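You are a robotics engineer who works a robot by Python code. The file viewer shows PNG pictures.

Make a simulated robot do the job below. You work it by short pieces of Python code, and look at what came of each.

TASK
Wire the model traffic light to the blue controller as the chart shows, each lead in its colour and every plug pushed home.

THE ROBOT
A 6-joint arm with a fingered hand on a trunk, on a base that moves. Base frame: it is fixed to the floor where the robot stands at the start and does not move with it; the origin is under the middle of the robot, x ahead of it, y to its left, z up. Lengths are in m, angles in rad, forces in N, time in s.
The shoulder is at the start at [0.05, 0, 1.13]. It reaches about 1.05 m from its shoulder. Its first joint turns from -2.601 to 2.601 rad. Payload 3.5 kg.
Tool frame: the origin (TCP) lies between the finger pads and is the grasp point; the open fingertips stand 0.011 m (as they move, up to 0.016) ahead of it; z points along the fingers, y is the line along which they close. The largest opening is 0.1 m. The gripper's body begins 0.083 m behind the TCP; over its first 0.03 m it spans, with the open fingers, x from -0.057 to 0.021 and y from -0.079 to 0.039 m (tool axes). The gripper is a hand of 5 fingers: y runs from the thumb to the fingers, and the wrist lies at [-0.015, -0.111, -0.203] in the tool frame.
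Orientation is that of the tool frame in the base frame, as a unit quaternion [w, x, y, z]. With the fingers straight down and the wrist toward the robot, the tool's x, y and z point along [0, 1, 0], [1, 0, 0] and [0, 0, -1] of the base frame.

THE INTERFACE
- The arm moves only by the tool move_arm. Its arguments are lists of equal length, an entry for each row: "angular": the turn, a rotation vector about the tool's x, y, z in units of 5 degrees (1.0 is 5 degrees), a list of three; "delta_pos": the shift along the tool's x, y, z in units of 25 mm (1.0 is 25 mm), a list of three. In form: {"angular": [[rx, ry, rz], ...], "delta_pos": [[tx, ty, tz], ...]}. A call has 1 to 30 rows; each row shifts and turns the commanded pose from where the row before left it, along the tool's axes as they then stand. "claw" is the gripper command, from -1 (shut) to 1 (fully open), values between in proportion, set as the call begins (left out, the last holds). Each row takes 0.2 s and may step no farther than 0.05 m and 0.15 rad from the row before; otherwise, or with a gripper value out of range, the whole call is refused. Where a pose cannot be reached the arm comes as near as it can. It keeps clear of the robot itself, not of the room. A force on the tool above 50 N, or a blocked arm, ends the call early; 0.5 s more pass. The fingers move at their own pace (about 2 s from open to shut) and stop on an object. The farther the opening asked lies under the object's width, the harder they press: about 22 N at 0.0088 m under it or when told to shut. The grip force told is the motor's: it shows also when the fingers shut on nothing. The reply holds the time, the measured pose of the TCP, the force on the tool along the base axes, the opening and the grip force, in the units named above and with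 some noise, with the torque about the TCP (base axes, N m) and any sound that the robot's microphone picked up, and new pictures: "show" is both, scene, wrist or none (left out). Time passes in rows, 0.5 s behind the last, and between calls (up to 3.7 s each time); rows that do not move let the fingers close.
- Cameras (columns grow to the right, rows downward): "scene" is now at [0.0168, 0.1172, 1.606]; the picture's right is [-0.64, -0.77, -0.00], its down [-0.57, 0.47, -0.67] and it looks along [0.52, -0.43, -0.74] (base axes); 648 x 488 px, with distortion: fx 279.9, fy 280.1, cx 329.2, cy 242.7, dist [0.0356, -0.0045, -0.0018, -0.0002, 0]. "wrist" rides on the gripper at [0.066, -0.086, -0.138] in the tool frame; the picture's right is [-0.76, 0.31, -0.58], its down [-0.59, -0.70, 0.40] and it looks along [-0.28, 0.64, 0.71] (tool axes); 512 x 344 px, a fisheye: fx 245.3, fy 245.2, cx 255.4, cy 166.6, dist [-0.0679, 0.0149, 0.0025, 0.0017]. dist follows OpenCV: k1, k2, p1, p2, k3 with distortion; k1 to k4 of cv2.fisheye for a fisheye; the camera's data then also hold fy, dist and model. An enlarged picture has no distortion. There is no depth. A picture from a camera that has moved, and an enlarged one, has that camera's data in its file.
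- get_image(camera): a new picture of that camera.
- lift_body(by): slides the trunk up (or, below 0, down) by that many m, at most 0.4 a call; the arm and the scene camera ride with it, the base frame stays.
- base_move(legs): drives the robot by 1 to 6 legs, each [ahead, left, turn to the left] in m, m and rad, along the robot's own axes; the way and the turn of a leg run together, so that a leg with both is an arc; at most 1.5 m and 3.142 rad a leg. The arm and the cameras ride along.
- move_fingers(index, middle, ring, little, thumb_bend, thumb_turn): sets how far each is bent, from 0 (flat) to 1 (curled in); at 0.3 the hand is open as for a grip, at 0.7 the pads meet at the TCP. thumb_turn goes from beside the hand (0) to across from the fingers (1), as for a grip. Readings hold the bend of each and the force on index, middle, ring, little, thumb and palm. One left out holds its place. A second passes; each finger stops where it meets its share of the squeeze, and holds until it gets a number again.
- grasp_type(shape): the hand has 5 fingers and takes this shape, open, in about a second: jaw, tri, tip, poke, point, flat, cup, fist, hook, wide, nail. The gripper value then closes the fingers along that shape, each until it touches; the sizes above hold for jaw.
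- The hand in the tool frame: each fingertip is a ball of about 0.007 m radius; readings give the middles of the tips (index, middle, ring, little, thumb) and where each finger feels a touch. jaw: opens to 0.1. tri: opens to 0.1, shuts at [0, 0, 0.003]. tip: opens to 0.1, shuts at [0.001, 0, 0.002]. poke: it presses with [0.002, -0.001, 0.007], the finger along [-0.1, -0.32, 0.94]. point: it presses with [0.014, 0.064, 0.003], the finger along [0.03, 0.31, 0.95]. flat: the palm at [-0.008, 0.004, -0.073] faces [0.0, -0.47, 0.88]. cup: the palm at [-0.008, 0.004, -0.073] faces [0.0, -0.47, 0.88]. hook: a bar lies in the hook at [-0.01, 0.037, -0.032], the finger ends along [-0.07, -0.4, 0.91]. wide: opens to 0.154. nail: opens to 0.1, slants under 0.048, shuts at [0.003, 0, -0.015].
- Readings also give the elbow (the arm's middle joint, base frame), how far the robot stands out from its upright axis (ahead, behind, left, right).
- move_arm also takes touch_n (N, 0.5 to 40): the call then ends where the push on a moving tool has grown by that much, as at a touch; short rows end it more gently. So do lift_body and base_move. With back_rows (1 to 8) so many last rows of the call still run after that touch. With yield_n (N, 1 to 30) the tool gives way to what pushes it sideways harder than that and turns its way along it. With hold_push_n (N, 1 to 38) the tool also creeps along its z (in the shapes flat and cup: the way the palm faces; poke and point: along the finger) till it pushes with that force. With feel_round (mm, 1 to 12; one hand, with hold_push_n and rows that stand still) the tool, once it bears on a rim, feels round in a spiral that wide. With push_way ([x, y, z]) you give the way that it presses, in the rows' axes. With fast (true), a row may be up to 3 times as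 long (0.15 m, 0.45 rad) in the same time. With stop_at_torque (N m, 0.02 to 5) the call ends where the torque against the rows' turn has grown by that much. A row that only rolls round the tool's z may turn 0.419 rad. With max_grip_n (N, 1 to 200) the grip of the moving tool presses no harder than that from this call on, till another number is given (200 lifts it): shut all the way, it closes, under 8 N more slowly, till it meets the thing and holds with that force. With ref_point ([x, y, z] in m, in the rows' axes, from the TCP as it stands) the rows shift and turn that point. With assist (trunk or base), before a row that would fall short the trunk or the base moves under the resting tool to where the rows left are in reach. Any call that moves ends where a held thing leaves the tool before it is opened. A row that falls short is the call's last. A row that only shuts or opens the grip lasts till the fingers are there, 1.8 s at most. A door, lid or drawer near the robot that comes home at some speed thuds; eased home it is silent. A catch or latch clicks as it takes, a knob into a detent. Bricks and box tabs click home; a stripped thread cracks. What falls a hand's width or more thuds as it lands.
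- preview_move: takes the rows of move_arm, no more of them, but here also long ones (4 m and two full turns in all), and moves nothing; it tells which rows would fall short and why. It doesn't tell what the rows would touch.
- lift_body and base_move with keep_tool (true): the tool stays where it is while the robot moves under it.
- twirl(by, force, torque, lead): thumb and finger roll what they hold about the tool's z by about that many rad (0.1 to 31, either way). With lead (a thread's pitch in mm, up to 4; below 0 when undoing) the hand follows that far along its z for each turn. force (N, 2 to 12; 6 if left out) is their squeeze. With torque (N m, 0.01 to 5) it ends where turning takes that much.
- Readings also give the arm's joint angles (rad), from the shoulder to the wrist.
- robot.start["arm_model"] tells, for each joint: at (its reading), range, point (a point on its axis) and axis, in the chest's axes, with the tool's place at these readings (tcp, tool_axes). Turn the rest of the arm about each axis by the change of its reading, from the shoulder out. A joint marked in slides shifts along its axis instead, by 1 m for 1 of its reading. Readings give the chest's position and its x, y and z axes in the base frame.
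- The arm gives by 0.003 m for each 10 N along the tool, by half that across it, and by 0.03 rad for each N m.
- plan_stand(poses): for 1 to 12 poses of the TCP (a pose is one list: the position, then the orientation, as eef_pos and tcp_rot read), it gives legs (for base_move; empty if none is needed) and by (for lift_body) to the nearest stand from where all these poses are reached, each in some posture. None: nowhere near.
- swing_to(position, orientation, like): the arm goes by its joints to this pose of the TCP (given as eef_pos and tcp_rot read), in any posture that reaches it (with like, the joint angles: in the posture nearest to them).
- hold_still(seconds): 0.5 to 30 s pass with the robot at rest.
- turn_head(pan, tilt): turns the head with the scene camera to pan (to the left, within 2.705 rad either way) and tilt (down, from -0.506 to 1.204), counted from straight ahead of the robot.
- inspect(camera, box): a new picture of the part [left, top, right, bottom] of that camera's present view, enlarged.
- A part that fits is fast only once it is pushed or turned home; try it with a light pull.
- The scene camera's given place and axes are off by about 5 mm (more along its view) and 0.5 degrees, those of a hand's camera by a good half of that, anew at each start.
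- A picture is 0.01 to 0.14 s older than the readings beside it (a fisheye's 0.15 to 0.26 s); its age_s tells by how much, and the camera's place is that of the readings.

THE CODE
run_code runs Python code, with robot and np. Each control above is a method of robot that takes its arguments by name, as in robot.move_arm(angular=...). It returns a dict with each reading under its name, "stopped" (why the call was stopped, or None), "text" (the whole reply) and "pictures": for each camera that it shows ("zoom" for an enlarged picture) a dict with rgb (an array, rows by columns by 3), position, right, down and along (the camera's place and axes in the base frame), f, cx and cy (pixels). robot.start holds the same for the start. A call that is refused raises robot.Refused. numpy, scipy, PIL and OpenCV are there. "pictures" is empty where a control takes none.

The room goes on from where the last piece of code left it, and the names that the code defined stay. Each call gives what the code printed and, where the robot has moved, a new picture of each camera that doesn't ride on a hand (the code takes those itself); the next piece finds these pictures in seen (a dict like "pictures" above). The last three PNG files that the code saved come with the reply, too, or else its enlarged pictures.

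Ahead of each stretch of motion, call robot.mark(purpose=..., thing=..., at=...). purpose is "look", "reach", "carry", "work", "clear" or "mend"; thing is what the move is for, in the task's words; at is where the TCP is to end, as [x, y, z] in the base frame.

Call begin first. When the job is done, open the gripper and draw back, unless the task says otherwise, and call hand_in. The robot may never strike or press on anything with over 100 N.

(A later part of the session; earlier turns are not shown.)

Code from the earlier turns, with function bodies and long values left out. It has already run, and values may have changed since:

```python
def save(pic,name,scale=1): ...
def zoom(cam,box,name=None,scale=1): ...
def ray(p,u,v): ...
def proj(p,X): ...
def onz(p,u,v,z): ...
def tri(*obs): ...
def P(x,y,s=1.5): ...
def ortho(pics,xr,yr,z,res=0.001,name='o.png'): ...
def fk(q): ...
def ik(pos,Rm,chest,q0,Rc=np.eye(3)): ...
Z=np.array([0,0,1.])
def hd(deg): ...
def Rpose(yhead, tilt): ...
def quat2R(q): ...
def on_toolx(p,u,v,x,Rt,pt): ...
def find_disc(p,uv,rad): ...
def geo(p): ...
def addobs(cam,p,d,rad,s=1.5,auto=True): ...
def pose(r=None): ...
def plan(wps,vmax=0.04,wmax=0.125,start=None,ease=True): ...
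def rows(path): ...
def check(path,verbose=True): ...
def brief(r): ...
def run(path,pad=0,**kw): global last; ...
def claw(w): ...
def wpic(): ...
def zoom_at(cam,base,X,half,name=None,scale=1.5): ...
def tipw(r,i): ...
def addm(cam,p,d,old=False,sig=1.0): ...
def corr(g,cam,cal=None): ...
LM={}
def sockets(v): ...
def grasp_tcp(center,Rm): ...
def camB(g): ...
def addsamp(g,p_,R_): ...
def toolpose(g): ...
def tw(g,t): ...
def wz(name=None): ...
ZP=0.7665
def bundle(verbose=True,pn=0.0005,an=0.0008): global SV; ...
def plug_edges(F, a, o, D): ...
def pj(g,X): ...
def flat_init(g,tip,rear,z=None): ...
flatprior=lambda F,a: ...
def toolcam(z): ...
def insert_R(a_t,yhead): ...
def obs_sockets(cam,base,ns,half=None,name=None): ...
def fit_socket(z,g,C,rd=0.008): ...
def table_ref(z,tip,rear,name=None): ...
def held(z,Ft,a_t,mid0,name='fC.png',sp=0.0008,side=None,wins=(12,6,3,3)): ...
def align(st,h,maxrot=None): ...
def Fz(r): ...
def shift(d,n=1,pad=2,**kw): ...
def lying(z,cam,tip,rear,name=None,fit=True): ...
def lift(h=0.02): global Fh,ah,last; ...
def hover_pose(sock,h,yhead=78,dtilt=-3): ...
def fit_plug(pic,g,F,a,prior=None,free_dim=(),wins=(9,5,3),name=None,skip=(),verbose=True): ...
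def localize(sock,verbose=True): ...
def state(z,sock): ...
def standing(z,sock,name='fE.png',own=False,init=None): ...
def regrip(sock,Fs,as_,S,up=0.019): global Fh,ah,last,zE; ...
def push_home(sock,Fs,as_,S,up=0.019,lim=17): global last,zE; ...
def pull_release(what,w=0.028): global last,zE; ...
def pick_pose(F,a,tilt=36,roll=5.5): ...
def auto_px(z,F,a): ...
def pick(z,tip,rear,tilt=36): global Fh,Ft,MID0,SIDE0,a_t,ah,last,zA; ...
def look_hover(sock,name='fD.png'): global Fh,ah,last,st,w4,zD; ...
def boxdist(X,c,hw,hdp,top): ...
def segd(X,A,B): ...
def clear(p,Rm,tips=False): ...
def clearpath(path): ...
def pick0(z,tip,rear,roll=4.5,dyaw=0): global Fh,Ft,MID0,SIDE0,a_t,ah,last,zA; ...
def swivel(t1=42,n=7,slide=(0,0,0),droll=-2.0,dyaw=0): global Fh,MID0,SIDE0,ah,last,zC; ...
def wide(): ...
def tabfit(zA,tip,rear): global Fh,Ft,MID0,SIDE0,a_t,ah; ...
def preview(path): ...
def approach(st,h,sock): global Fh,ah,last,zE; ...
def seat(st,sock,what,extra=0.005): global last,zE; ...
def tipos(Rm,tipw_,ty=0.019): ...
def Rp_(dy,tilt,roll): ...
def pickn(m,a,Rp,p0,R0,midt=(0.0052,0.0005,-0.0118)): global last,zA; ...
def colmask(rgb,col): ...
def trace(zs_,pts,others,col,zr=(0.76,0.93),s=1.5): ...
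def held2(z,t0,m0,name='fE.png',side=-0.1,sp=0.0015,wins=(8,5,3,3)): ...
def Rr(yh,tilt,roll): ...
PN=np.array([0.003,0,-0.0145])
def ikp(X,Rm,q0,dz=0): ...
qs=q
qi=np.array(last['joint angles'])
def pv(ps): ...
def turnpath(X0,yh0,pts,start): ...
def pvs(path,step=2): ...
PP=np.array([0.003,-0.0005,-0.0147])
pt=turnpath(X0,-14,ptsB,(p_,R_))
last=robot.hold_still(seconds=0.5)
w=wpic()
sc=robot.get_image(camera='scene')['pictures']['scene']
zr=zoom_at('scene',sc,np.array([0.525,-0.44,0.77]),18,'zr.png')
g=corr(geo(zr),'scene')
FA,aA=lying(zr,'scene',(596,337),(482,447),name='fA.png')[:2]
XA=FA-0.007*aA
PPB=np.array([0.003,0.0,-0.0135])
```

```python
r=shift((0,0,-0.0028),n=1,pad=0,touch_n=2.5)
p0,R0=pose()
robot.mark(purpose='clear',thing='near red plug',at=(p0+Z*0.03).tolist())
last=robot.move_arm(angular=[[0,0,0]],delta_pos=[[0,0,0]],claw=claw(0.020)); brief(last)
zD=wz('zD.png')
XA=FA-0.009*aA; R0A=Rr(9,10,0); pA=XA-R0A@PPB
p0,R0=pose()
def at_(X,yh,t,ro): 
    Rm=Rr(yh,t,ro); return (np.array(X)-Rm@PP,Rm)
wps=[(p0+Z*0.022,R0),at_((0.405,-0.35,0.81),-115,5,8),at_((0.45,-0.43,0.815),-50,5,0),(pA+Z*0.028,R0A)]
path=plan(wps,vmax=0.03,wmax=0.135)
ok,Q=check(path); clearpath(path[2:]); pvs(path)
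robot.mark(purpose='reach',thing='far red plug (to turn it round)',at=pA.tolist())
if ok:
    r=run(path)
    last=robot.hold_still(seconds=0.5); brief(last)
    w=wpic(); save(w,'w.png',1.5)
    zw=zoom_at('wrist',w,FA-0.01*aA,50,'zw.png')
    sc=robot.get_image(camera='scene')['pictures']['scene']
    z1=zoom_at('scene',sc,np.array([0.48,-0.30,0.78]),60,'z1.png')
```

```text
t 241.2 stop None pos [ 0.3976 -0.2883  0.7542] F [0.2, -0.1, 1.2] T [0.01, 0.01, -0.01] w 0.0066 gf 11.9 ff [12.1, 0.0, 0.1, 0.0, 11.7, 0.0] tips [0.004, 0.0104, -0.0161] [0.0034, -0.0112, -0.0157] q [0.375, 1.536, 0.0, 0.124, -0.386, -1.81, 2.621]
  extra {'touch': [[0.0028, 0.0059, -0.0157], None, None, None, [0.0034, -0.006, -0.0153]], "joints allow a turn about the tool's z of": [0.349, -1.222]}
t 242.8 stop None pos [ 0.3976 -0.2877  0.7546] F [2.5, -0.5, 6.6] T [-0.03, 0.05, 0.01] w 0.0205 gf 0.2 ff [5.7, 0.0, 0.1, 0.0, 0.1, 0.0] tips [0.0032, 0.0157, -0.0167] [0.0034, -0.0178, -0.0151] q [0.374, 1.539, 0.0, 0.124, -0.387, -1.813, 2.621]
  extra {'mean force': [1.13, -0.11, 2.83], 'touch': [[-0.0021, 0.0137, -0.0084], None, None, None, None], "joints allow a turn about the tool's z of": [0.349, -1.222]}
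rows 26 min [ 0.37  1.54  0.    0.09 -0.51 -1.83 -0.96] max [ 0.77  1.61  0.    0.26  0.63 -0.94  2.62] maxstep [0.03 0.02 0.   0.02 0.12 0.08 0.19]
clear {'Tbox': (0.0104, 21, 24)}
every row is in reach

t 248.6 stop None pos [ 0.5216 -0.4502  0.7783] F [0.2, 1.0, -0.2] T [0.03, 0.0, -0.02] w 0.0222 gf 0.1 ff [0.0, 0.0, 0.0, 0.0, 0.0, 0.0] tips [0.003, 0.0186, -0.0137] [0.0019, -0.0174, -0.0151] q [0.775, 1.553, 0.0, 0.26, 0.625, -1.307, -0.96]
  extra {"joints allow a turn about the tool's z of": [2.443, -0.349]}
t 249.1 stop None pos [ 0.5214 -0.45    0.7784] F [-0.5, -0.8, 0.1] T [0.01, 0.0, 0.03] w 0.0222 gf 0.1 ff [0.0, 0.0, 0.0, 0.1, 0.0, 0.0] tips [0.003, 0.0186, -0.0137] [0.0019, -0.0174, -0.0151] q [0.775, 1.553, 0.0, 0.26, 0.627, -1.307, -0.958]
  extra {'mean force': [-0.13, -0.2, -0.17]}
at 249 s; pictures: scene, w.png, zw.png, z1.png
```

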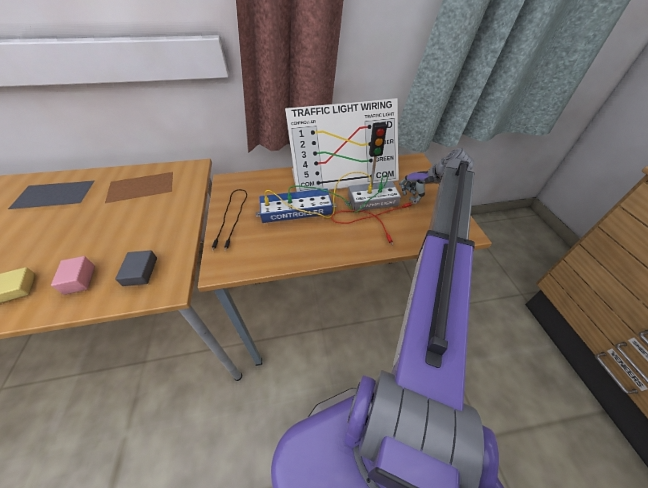

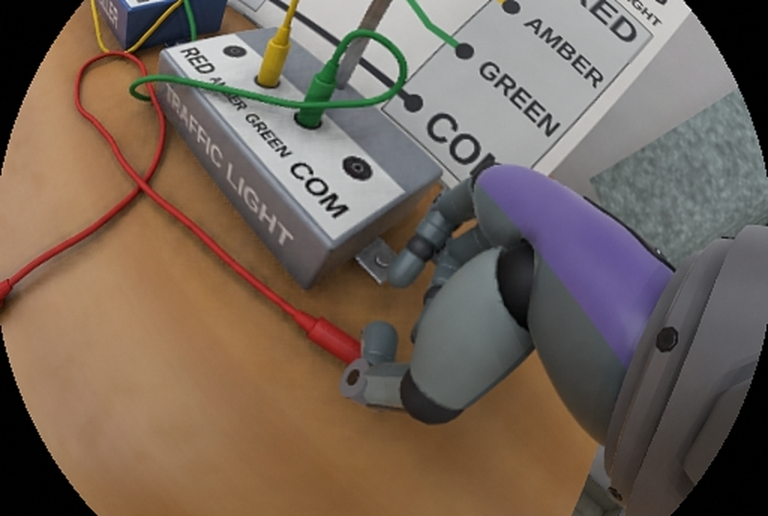

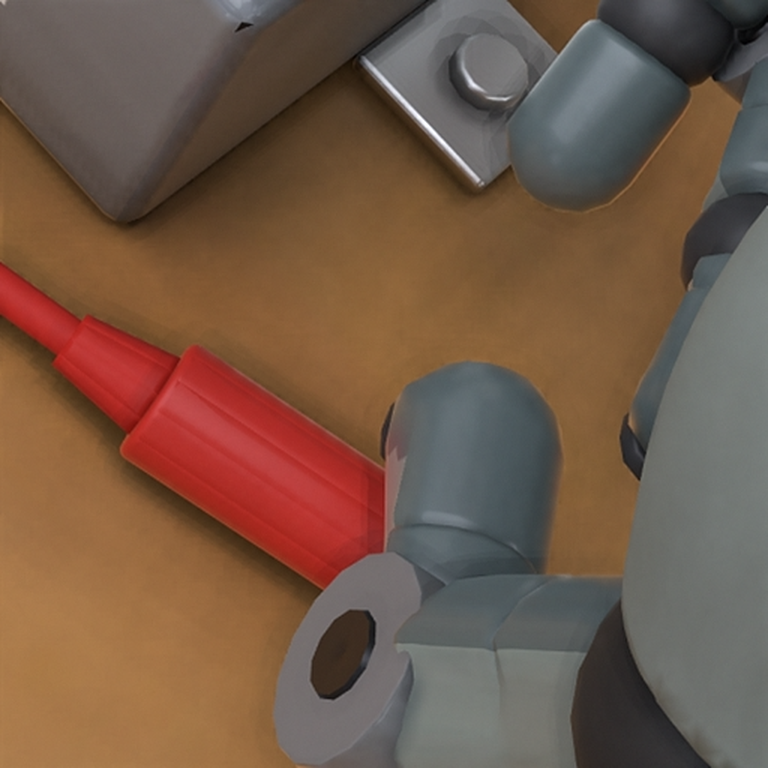

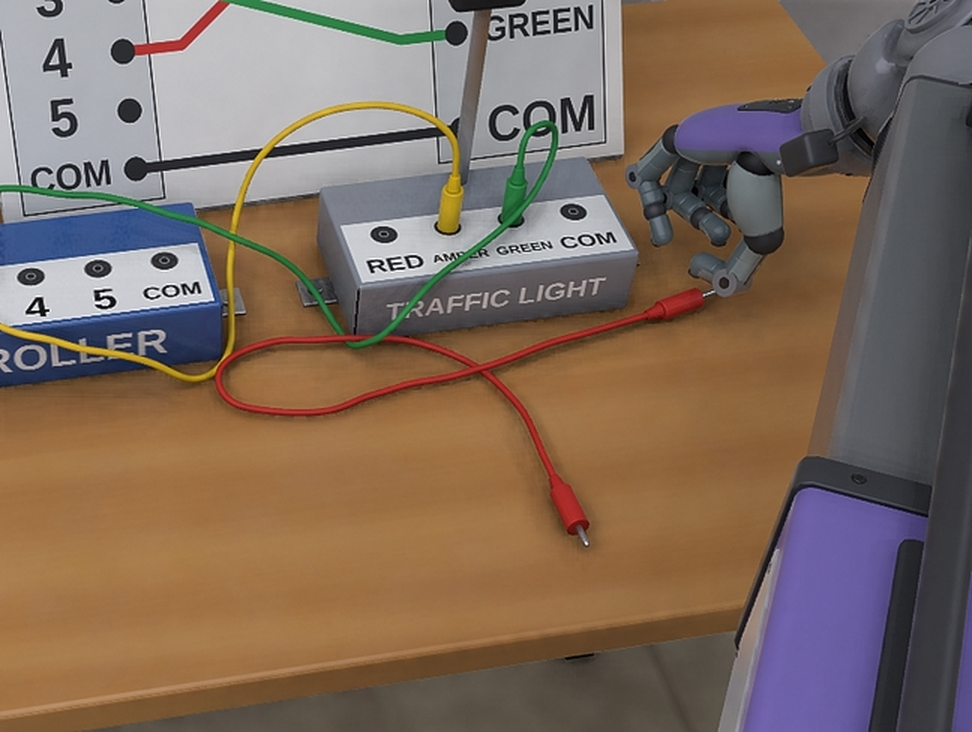

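```python
zr=zoom_at('scene',sc,np.array([0.505,-0.44,0.77]),18,'zr.png')
zr2=zoom_at('scene',sc,np.array([0.40,-0.33,0.77]),18,'zr2.png')
gz=corr(geo(z1),'scene')
def viaz(z_from,px,z_to,cam='scene'):
    X=onz(corr(geo(z_from),cam),px[0]/1.5,px[1]/1.5,ZP); return tuple(pj(corr(geo(z_to),cam),X)[0]*1.5)
FA,aA=lying(zr,'scene',viaz(z1,(716,292),zr),viaz(z1,(663,310),zr),name='fA.png')[:2]
FB,aB=lying(zr2,'scene',viaz(z1,(586,546),zr2),viaz(z1,(562,493),zr2),name='fB.png')[:2]
g=corr(geo(zw),'wrist')
F2,a2,_=fit_plug(zw,g,FA,aA,flatprior,name='fC.png',wins=(12,6,3),skip=('t',)); print(F2,a2,FA,aA)
```

```text
fit n 67 of 73 rms 0.83
lying mid [ 0.503  -0.445   0.7665] yaw -85.9
fit n 72 of 73 rms 0.98
lying mid [ 0.3807 -0.2936  0.7665] yaw 170.0
fit n 7 of 73 rms 0.84
[ 0.5048 -0.4588  0.7665] [ 0.0774 -0.997   0.    ] [ 0.504  -0.459   0.7665] [ 0.071  -0.9975  0.0001]
at 249 s; pictures: fA.png, fB.png, fC.png
```

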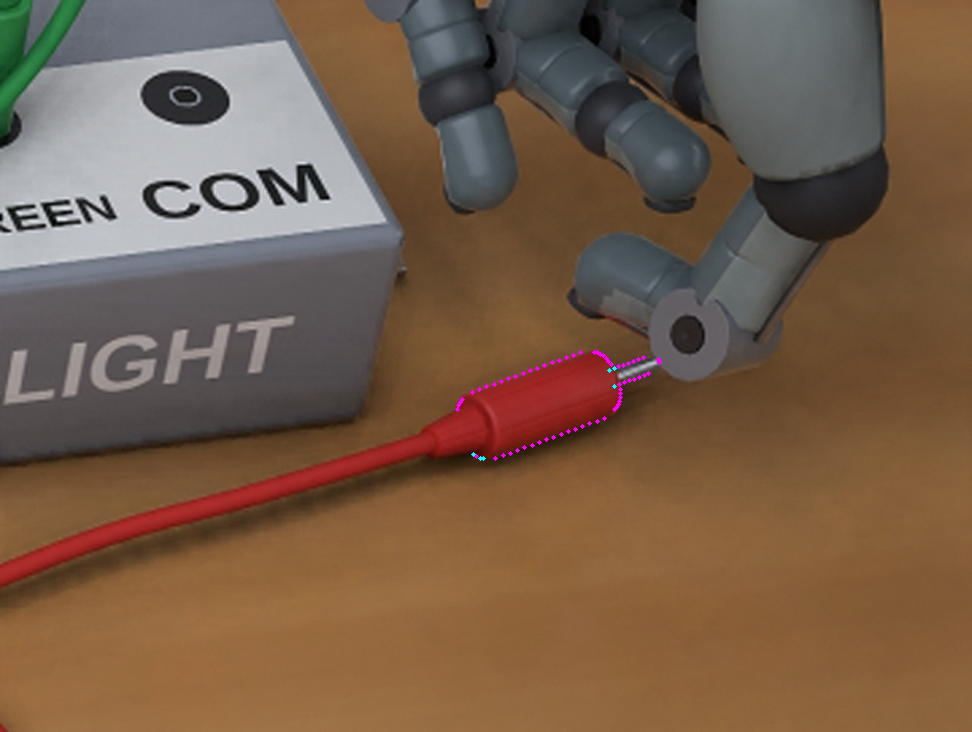

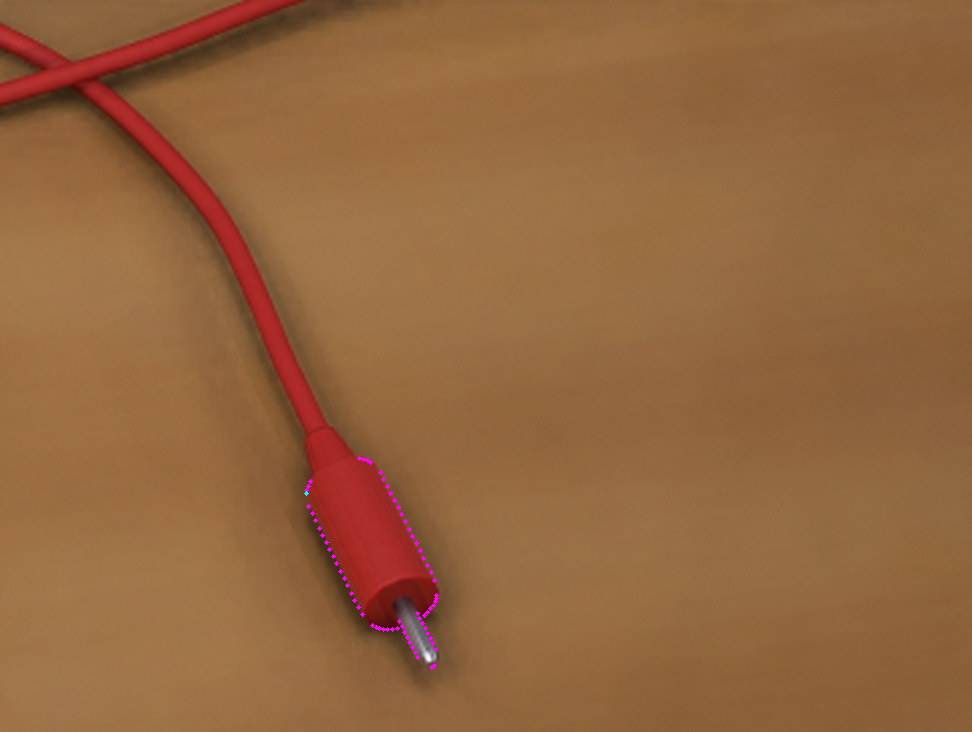

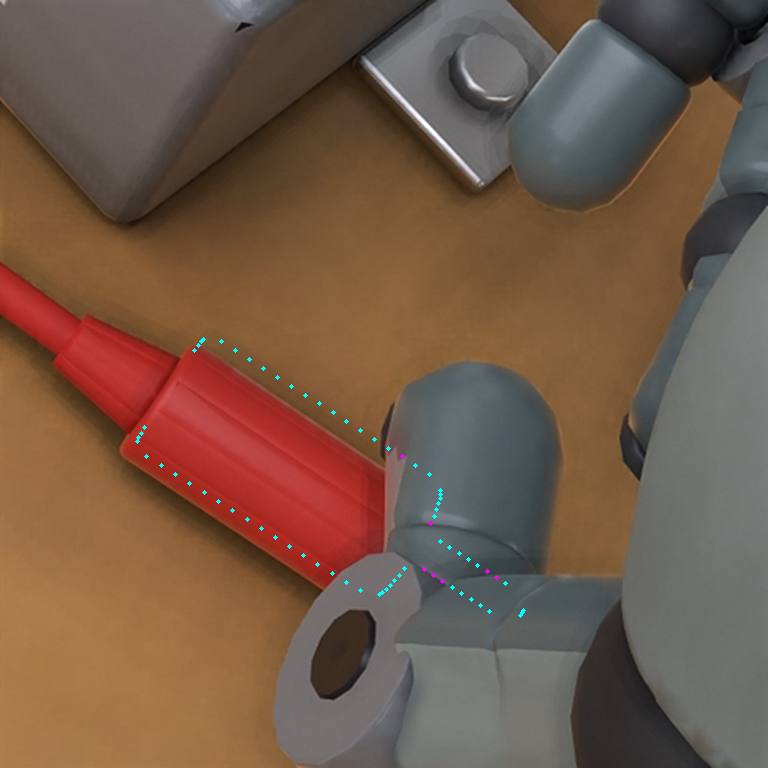

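```python
FA=FA+np.array([-0.0008,0.0005,0])
p_,R_=toolpose(zw)
XA=FA-0.010*aA; R0A=Rr(4,10,0); pA=XA-R0A@PPB
path=plan([(pA+Z*0.018,R0A),(pA+Z*0.001,R0A)],vmax=0.012,start=(p_,R_)); clearpath(path)
robot.mark(purpose='reach',thing='far red plug (to turn it round)',at=pA.tolist())
r=run(path,touch_n=4)
p0,R0=pose(); down=(R0.T@(-Z)).tolist()
last=robot.move_arm(angular=[[0,0,0]]*5,delta_pos=[[0,0,0]]*5,hold_push_n=3,push_way=down); brief(last)
zD=wz('zD.png')
last=robot.move_arm(angular=[[0,0,0]]*6,delta_pos=[[0,0,0]]*6,claw=-1,max_grip_n=5,hold_push_n=3,push_way=down); brief(last)
zA=wz('zA.png')
```

```text
clear {'Tbox': (0.01, 2, 0), 'table': (0.0038, 22, 5)}
t 251.2 stop None pos [ 0.5036 -0.4492  0.7554] F [0.8, 0.5, -0.3] T [-0.02, -0.01, -0.01] w 0.0222 gf 0.1 ff [0.0, 0.0, 0.1, 0.0, 0.0, 0.0] tips [0.003, 0.0186, -0.0137] [0.0019, -0.0174, -0.0151] q [0.787, 1.52, 0.0, 0.236, 0.618, -1.237, -0.923]
  extra {"joints allow a turn about the tool's z of": [2.618, -0.873]}
t 252.7 stop None pos [ 0.5046 -0.4493  0.7521] F [-0.7, -0.4, 1.7] T [0.04, 0.02, 0.01] w 0.0165 gf 2.1 ff [0.9, 0.1, 0.1, 0.1, 0.8, 0.0] tips [0.0029, 0.0149, -0.0149] [0.0027, -0.016, -0.0155] q [0.787, 1.515, 0.0, 0.236, 0.618, -1.232, -0.927]
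  extra {'mean force': [0.22, -0.14, 1.01], 'touch': [[-0.0028, 0.0118, -0.008], None, None, None, [-0.0019, -0.0166, -0.0082]], "joints allow a turn about the tool's z of": [2.618, -0.873]}
t 254.2 stop None pos [ 0.504  -0.45    0.7532] F [-1.3, 0.5, 3.6] T [-0.02, -0.01, -0.01] w 0.008 gf 5.2 ff [5.4, 0.1, 0.0, 0.0, 6.8, 0.0] tips [0.0043, 0.0104, -0.0152] [0.0026, -0.0121, -0.0158] q [0.787, 1.517, 0.0, 0.237, 0.618, -1.232, -0.927]
  extra {'mean force': [-0.73, 0.3, 2.67], 'touch': [[0.0041, 0.0067, -0.0144], None, None, None, [0.0012, -0.0065, -0.0141]], "joints allow a turn about the tool's z of": [2.618, -0.873]}
at 254 s; pictures: scene, zD.png, zA.png
```

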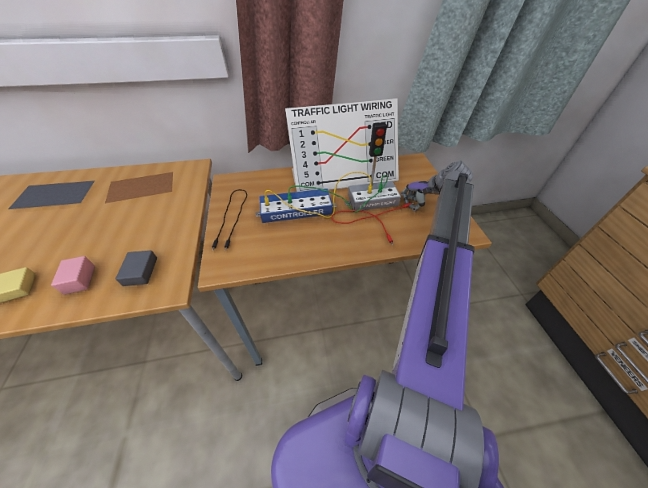

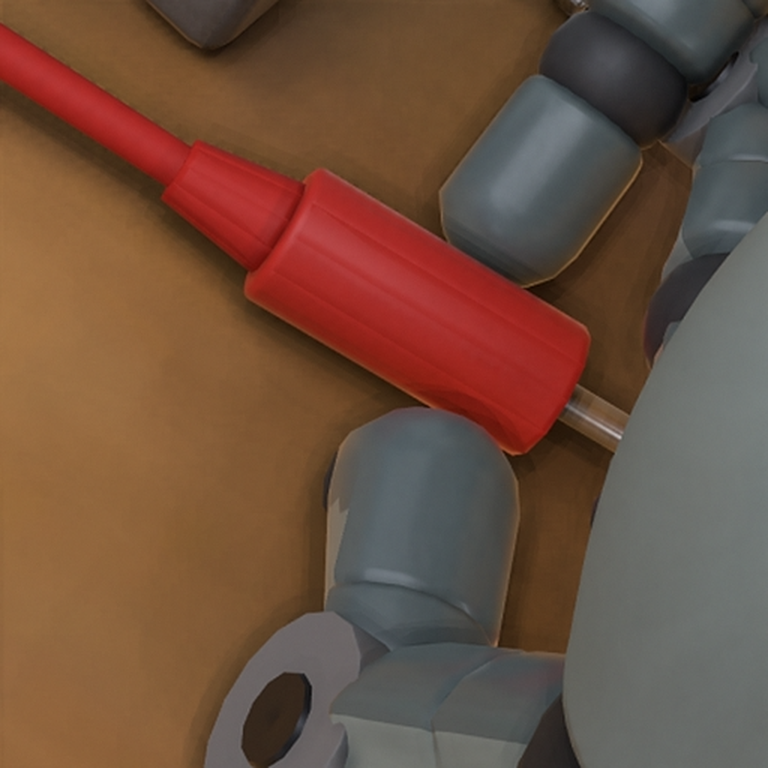

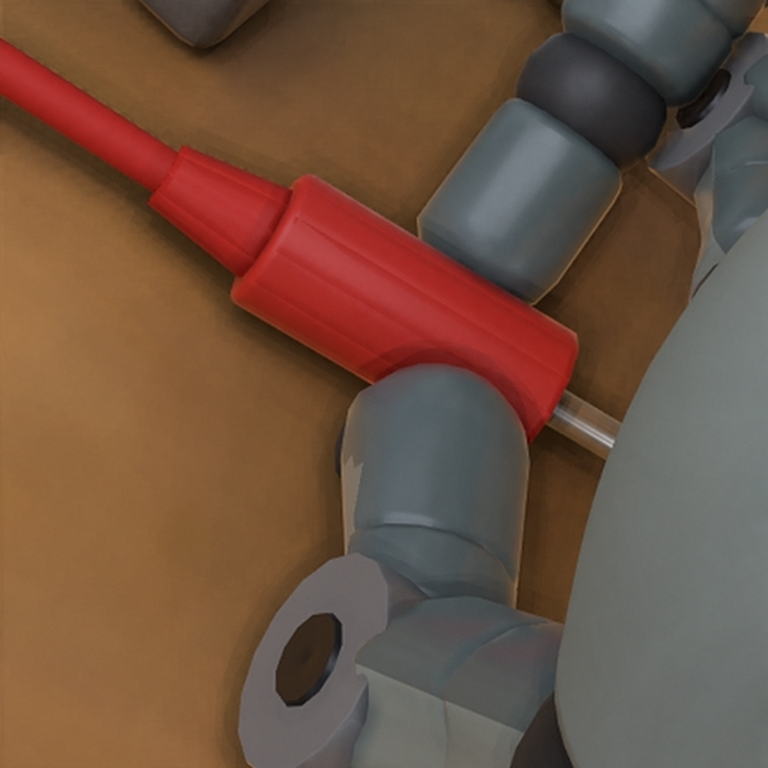

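```python
p_,R_=toolpose(zA)
X0=p_+R_@PP; z0=X0[2]; print(X0)
ptsA=[(X0[0]-0.006,X0[1],z0+0.008,2,10,0),(0.455,-0.44,z0+0.018,-35,7,0),(0.425,-0.385,z0+0.025,-80,3,4),(0.42,-0.30,z0+0.025,-120,5,8),(0.435,-0.18,z0+0.014,-150,10,10),(0.46,-0.07,z0+0.008,-157,12,10),(0.478,0.015,z0+0.0035,-157,12,9)]
wps=[at_(q[:3],*q[3:]) for q in ptsA]
pt=plan(wps,vmax=0.03,wmax=0.125,start=(p_,R_))
ok,Q=check(pt); print(Q[-1].round(2)); clearpath(pt[2:]); pvs(pt)
for ph_ in (100,120,135): print('pick',ph_,ikp(np.array([0.478,0.005,0.7665]),Rr(ph_-90,26,1),qs).round(2))
```

```text
[ 0.5042 -0.4492  0.7674]
rows 31 min [-0.15  1.51  0.    0.09 -0.52 -1.96 -0.93] max [ 0.79  1.57  0.    0.24  0.62 -0.91  2.92] maxstep [0.05 0.01 0.   0.02 0.12 0.07 0.19]
[-0.15  1.53  0.    0.17 -0.31 -1.96  2.92]
clear {'table': (0.0098, 5, 29)}
every row is in reach

pick 100 [ 0.22  1.46  0.    0.03  0.68 -1.06 -0.46]
pick 120 [ 0.25  1.47  0.    0.08  0.75 -1.31 -0.76]
pick 135 [ 0.24  1.47  0.    0.12  0.76 -1.49 -0.94]
at 254 s; pictures: scene
```

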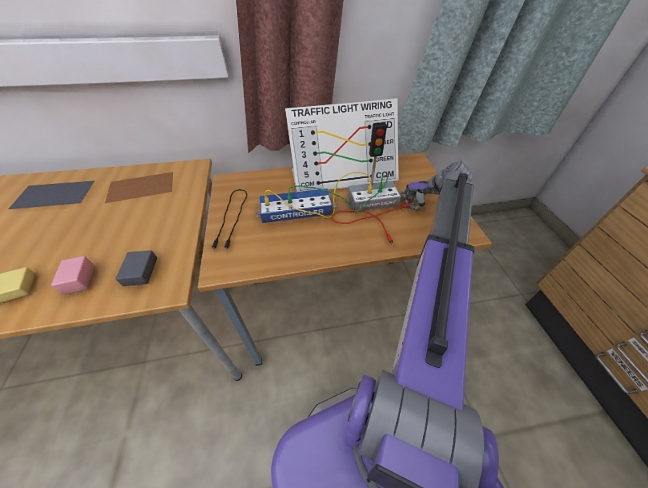

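```python
ptsA[-3]=(0.435,-0.18,z0+0.014,-146,10,10); ptsA[-2]=(0.46,-0.07,z0+0.008,-152,12,10); ptsA[-1]=(0.478,0.015,z0+0.0035,-152,12,9)
wps=[at_(q[:3],*q[3:]) for q in ptsA]
pt=plan(wps,vmax=0.03,wmax=0.13,start=(p_,R_))
ok,Q=check(pt); print(Q[-1].round(2)); pvs(pt)
robot.mark(purpose='carry',thing='far red plug, turned round on the table',at=pt[-1][0].tolist())
r=run(pt,max_grip_n=12)
last=robot.hold_still(seconds=0.5); brief(last)
w=wpic(); save(w,'w.png',1.5)
sc=robot.get_image(camera='scene')['pictures']['scene']
z1=zoom_at('scene',sc,np.array([0.48,-0.20,0.78]),75,'z1.png')
```

```text
rows 30 min [-0.16  1.51  0.    0.09 -0.52 -1.94 -0.93] max [ 0.79  1.57  0.    0.24  0.62 -0.91  2.84] maxstep [0.05 0.01 0.   0.02 0.12 0.08 0.19]
[-0.16  1.53  0.    0.16 -0.34 -1.94  2.84]
every row is in reach

t 260.7 stop None pos [0.48   0.0176 0.7545] F [-0.4, 0.0, 3.0] T [0.0, 0.05, 0.01] w 0.0068 gf 6.5 ff [7.8, 0.0, 0.0, 0.0, 6.3, 0.1] tips [0.0043, 0.0104, -0.0152] [0.0035, -0.011, -0.0159] q [-0.164, 1.532, 0.0, 0.161, -0.337, -1.941, 2.852]
  extra {'touch': [[0.0028, 0.0065, -0.0117], None, None, None, [0.0035, -0.0052, -0.0137]], "joints allow a turn about the tool's z of": [0.175, -1.745]}
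t 261.2 stop None pos [0.4802 0.0174 0.7545] F [-0.6, 0.4, 2.8] T [0.03, -0.01, -0.01] w 0.0066 gf 12.3 ff [9.3, 0.0, 0.1, 0.0, 9.3, 0.0] tips [0.0043, 0.0104, -0.0152] [0.0035, -0.011, -0.0159] q [-0.162, 1.532, 0.0, 0.161, -0.337, -1.941, 2.852]
  extra {'mean force': [-0.58, 0.01, 2.85], 'touch': [[0.0035, 0.0071, -0.0129], None, None, None, [0.0034, -0.0059, -0.0131]]}
at 261 s; pictures: scene, w.png, z1.png
```

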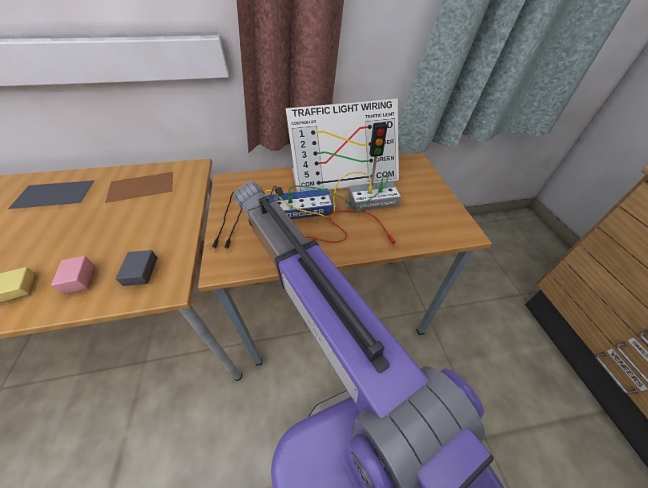

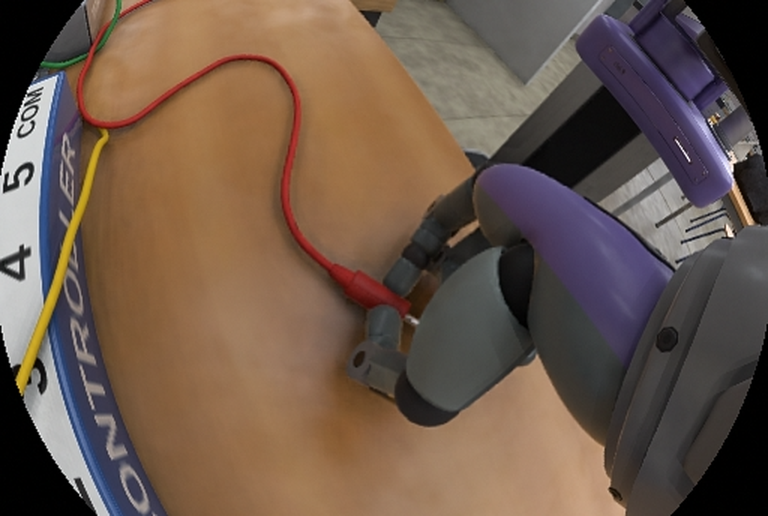

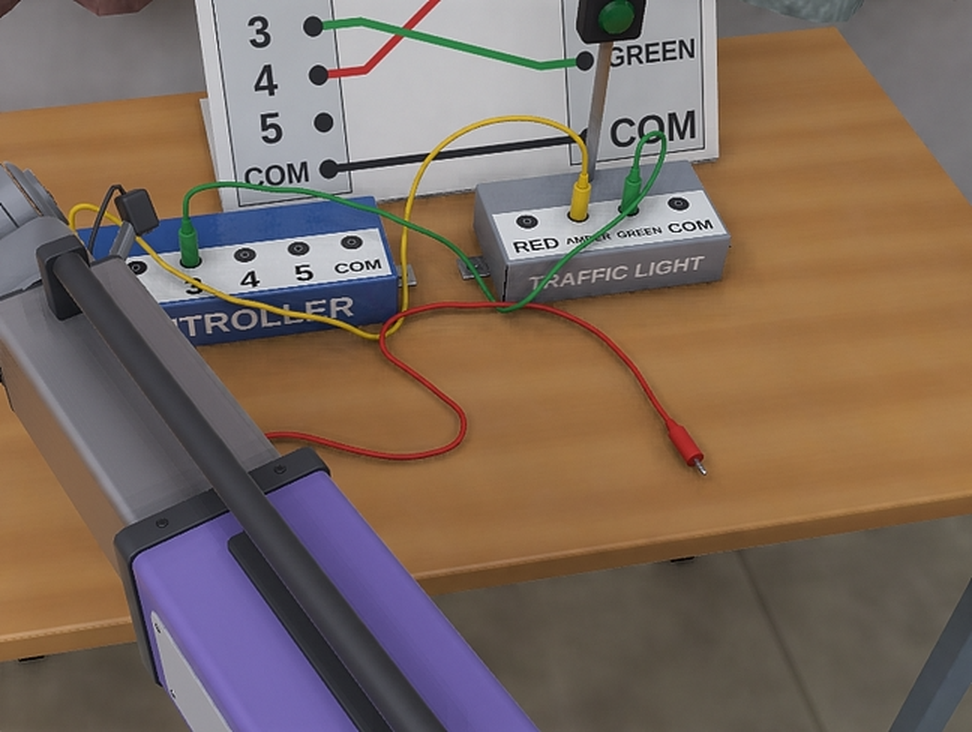

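```python
p0,R0=pose(); X0=p0+R0@PP; print(X0)
robot.mark(purpose='clear',thing='far red plug',at=(p0+Z*0.025).tolist())
d_=(R0.T@(Z*0.002))/0.025
last=robot.move_arm(angular=[[0,0,0]]*4,delta_pos=[d_.tolist()]+[[0,0,0]]*3,claw=claw(0.022)); brief(last)
p0,R0=pose()
Xm=np.array([0.488,0.005,ZP])
wps=[(p0+Z*0.022,R0),at_((0.484,0.01,0.805),-90,12,4),at_(Xm+Z*0.036,8,26,1)]
path=plan(wps,vmax=0.03,wmax=0.14)
ok,Q=check(path); clearpath(path[2:]); pvs(path)
robot.mark(purpose='reach',thing='red lead plug for controller socket 4',at=(wps[-1][0]-Z*0.036).tolist())
if ok:
    r=run(path)
    last=robot.hold_still(seconds=0.5); brief(last)
    w=wpic(); save(w,'w.png',1.5)
    zw=zoom_at('wrist',w,Xm,50,'zw.png')
```

```text
[0.4785 0.0167 0.7694]
t 262.6 stop None pos [0.4815 0.0174 0.7563] F [1.6, -0.1, 3.0] T [-0.01, 0.04, 0.01] w 0.0247 gf 0.1 ff [2.5, 0.0, 0.1, 0.0, 0.1, 0.0] tips [0.003, 0.0183, -0.0152] [0.0024, -0.0199, -0.0147] q [-0.162, 1.536, 0.0, 0.161, -0.339, -1.944, 2.85]
  extra {'mean force': [0.24, 0.16, 1.26], 'touch': [[-0.0025, 0.0171, -0.0078], None, None, None, None], "joints allow a turn about the tool's z of": [0.175, -1.745]}
rows 23 min [-0.2   1.53  0.   -0.01 -0.6  -1.97 -0.37] max [ 0.21  1.58  0.    0.16  0.65 -0.9   2.85] maxstep [0.04 0.02 0.   0.02 0.15 0.1  0.22]
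clear {}
would fall short: row 7, 8, 9, 10, 11, 12 (row 7: joint 3 at its end (1 is at the shoulder); short by 0.001 m and 0.052 rad; another posture of the arm reaches the last pose; with assist the robot looks for a place from which the rows are in reach)
at 263 s; pictures: scene
```

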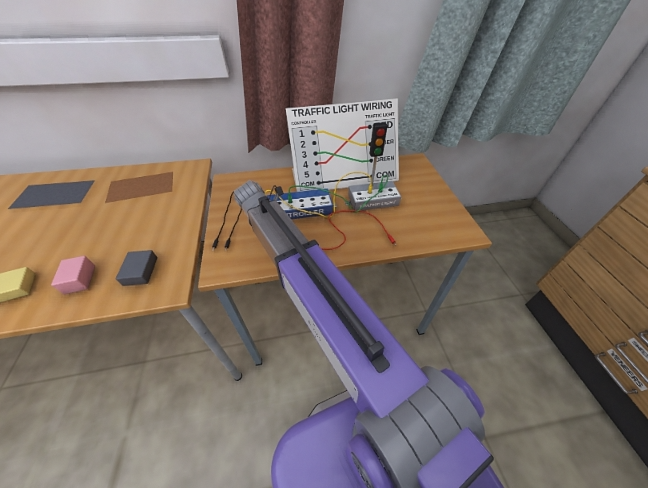

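```python
zD=wz('zD.png')
wps=[(p0+Z*0.022,R0),at_((0.495,0.01,0.805),-95,5,8),at_((0.508,0.005,0.808),-40,12,7),at_(Xm+np.array([0.004,0,0.036]),8,26,1)]
path=plan(wps,vmax=0.03,wmax=0.14)
ok,Q=check(path); clearpath(path[2:]); pvs(path)
if ok:
    r=run(path)
    last=robot.hold_still(seconds=0.5); brief(last)
    w=wpic(); save(w,'w.png',1.5)
    zw=zoom_at('wrist',w,Xm,50,'zw.png')
```

```text
rows 23 min [-0.18  1.53  0.    0.02 -0.51 -1.97 -0.37] max [ 0.21  1.6   0.    0.16  0.65 -0.97  2.85] maxstep [0.04 0.02 0.   0.01 0.16 0.09 0.21]
clear {}
every row is in reach

t 267.8 stop None pos [0.491  0.0077 0.7867] F [-0.4, 0.1, 0.7] T [0.03, -0.01, -0.01] w 0.0232 gf 0.0 ff [0.0, 0.1, 0.1, 0.1, 0.1, 0.0] tips [0.0026, 0.0179, -0.0137] [0.0036, -0.0193, -0.0163] q [0.215, 1.522, 0.0, 0.038, 0.654, -1.086, -0.386]
  extra {"joints allow a turn about the tool's z of": [2.269, -0.873]}
t 268.3 stop None pos [0.491  0.0077 0.7867] F [0.2, -0.7, 0.0] T [0.0, 0.0, -0.02] w 0.0232 gf 0.0 ff [0.0, 0.0, 0.0, 0.0, 0.1, 0.0] tips [0.0026, 0.0179, -0.0137] [0.0036, -0.0193, -0.0163] q [0.215, 1.522, 0.0, 0.038, 0.654, -1.086, -0.384]
  extra {'mean force': [-0.05, 0.48, -0.04]}
at 268 s; pictures: scene, zD.png, w.png, zw.png
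```

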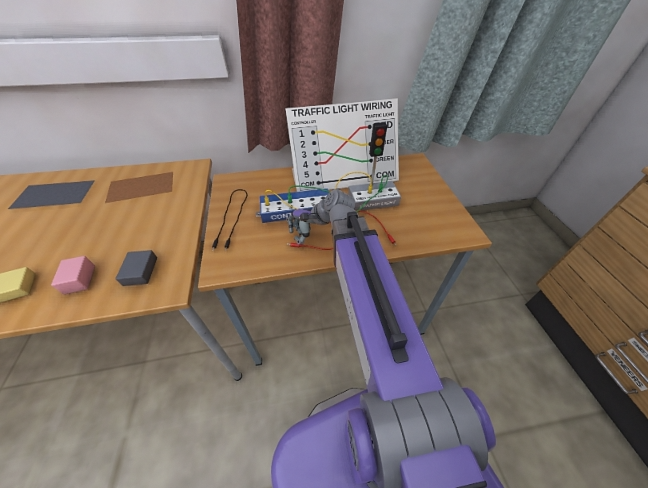

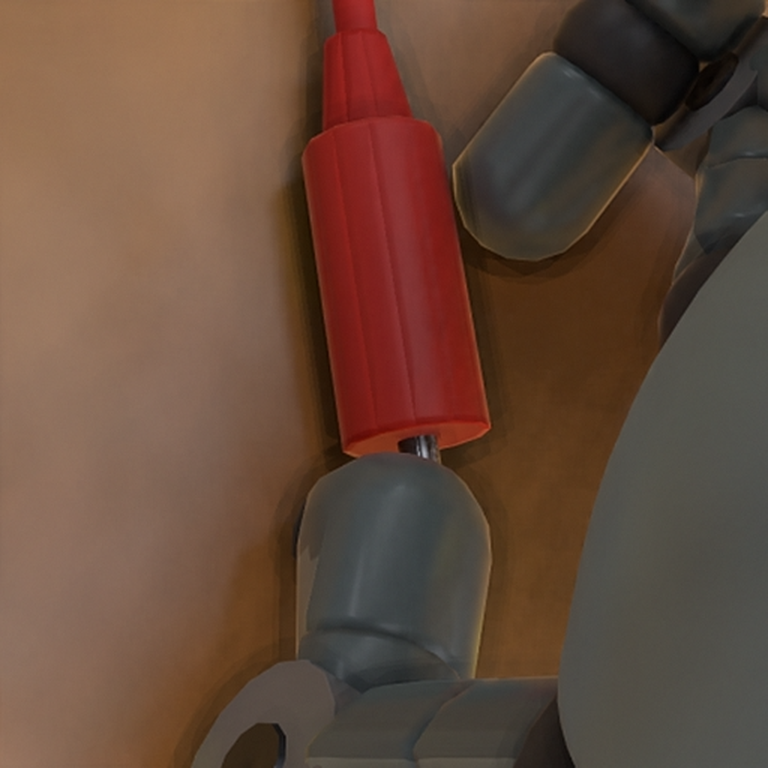

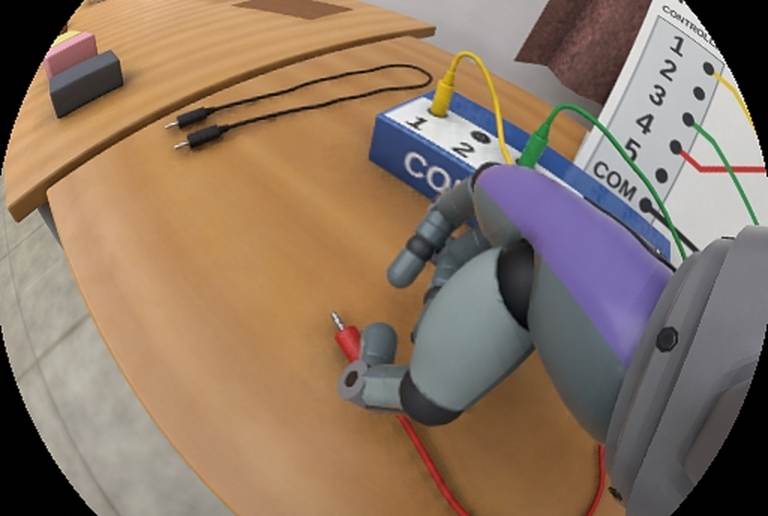

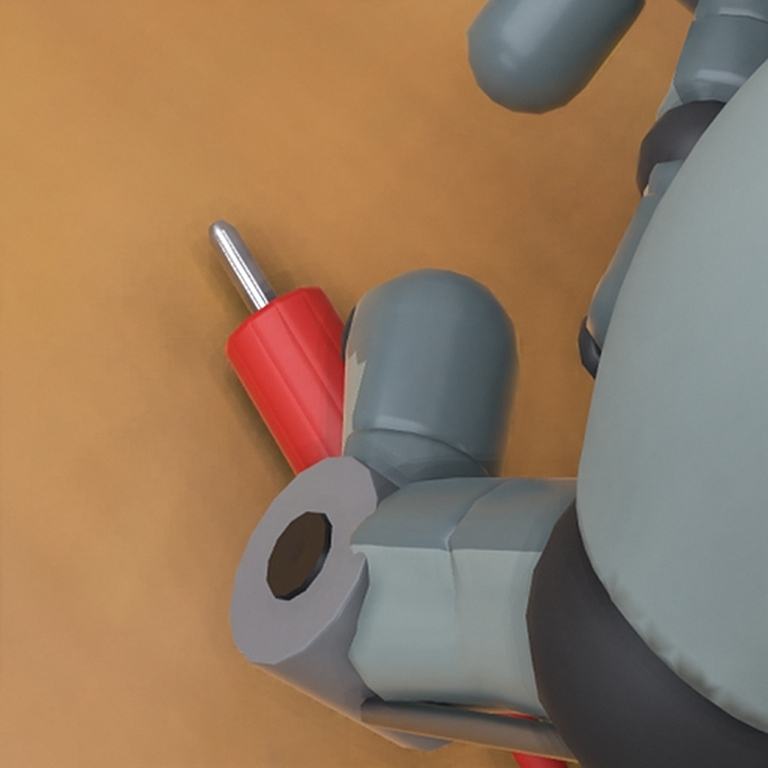

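```python
sc=seen['scene']
zr=zoom_at('scene',sc,np.array([0.475,0.005,0.77]),22,'zr.png')
g=corr(geo(zw),'wrist')
T_=onz(g,216/1.5,226/1.5,ZP); Q_=onz(g,330/1.5,430/1.5,ZP); a0=(T_-Q_)/np.linalg.norm(T_-Q_); F0=T_-0.014*a0; print(F0,a0)
g2=corr(geo(zr),'scene')
FA,aA=lying(zr,'scene',tuple(pj(g2,T_)[0]*1.5),tuple(pj(g2,F0-0.028*a0)[0]*1.5),name='fA.png')[:2]
F2,a2,_=fit_plug(zw,g,F0,a0,flatprior(F0,a0) if False else flatprior,name='fC.png',wins=(9,5,3)); print(F2,a2,FA,aA)
```

```text
[0.4814 0.0173 0.7665] [0.5291 0.8485 0.    ]
fit n 64 of 73 rms 0.78
lying mid [0.477  0.0069 0.7665] yaw 59.9
fit n 45 of 73 rms 0.86
[0.4824 0.0176 0.7665] [ 0.513   0.8584 -0.0002] [0.484  0.019  0.7665] [ 0.501   0.8654 -0.0001]
at 268 s; pictures: zr.png, fA.png, fC.png
```

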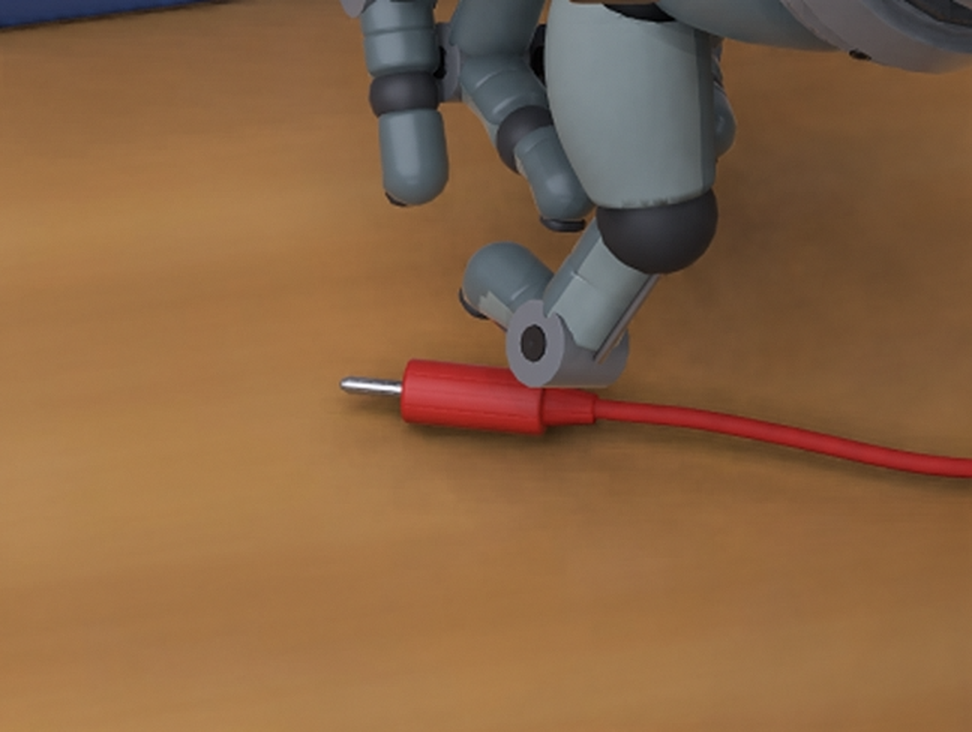

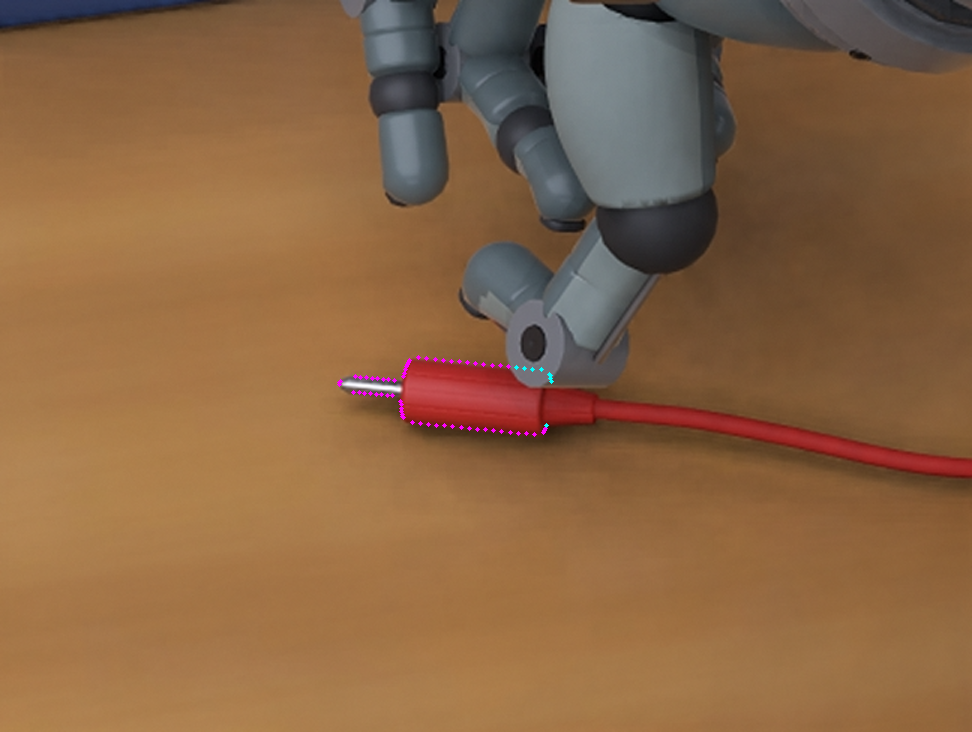

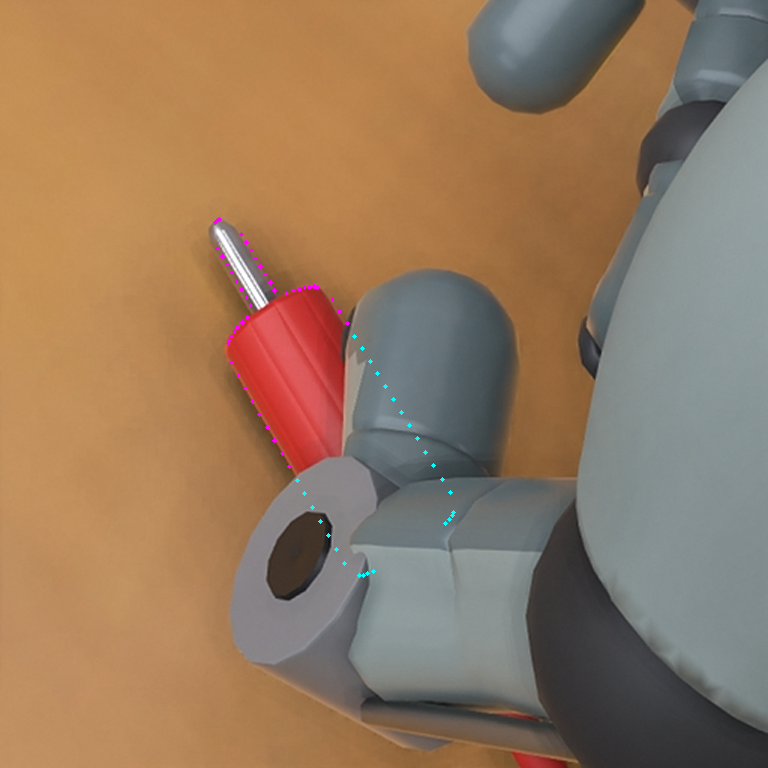

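```python
FA,aA=F2*0.7+FA*0.3,(a2+aA)/np.linalg.norm(a2+aA); mA=FA-0.014*aA
MT=np.array([0.006,0.0005,-0.0116])
ch=np.array(last['chest position']); Rc=np.array(last['chest axes']).T; qn=np.array(last['joint angles'])
for yh in (-30.5,-25):
  for t in (26,22):
    for ro in (1,5):
        Rm=Rr(yh,t,ro); print(yh,t,ro,ik(mA-Rm@MT,Rm,ch,qn,Rc).round(3))
Rm=Rr(-30.5,26,1)
for dx in (-0.04,-0.05):
    c2=ch+np.array([dx,0,0])
    print(dx,ik(mA-Rm@MT,Rm,c2,qn,Rc).round(3))
    for m_ in ((0.582,0.246),(0.566,0.209)):
        Rk=Rr(66,26,1); print('  black',ik(np.r_[m_,ZP]-Rk@MT,Rk,c2,np.array([0,1.5,0,0.25,0.7,-1.5,-1.0]),Rc).round(3))
    for s_,yh in (('C4',82),('TR',58),('CC',75),('TC',82)):
        Rk=Rpose(yh,-70); print('  ',s_,ik(LM[s_]+Z*0.016-Rk@PN,Rk,c2,qi,Rc).round(2))
```

```text
-30.5 26 1 [ 0.064  1.44   0.    -0.037  0.075 -0.686  0.587]
-30.5 26 5 [ 0.076  1.459  0.    -0.028  0.113 -0.769  0.575]
-30.5 22 1 [ 0.041  1.457  0.    -0.033 -0.02  -0.734  0.634]
-30.5 22 5 [ 0.054  1.475  0.    -0.023  0.028 -0.815  0.612]
-25 26 1 [ 0.095  1.441  0.    -0.033  0.207 -0.705  0.394]
-25 26 5 [ 0.104  1.46   0.    -0.022  0.222 -0.791  0.404]
-25 22 1 [ 0.071  1.458  0.    -0.029  0.103 -0.74   0.449]
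-25 22 5 [ 0.08   1.476  0.    -0.019  0.129 -0.825  0.446]
-0.04 [ 0.059  1.451  0.     0.002  0.068 -0.697  0.597]
  black [-0.132  1.498  0.     0.309  0.758 -1.507 -0.916]
  black [-0.087  1.496  0.     0.289  0.756 -1.536 -0.95 ]
   C4 [ 0.26  1.43  0.    0.15  1.32 -0.79 -2.85]
   TR [ 0.49  1.43  0.    0.13  1.29 -0.61 -2.78]
   CC [ 0.36  1.43  0.    0.14  1.32 -0.77 -2.84]
   TC [ 0.74  1.45  0.    0.25  1.32 -1.26 -2.96]
-0.05 [ 0.058  1.453  0.     0.012  0.067 -0.699  0.599]
  black [-0.131  1.499  0.     0.319  0.758 -1.509 -0.917]
  black [-0.086  1.497  0.     0.299  0.756 -1.538 -0.951]
   C4 [ 0.26  1.44  0.    0.16  1.32 -0.79 -2.84]
   TR [ 0.48  1.43  0.    0.14  1.29 -0.6  -2.77]
   CC [ 0.35  1.43  0.    0.15  1.32 -0.76 -2.84]
   TC [ 0.73  1.45  0.    0.25  1.32 -1.25 -2.96]
at 268 s; pictures: none, as the robot has not moved
```

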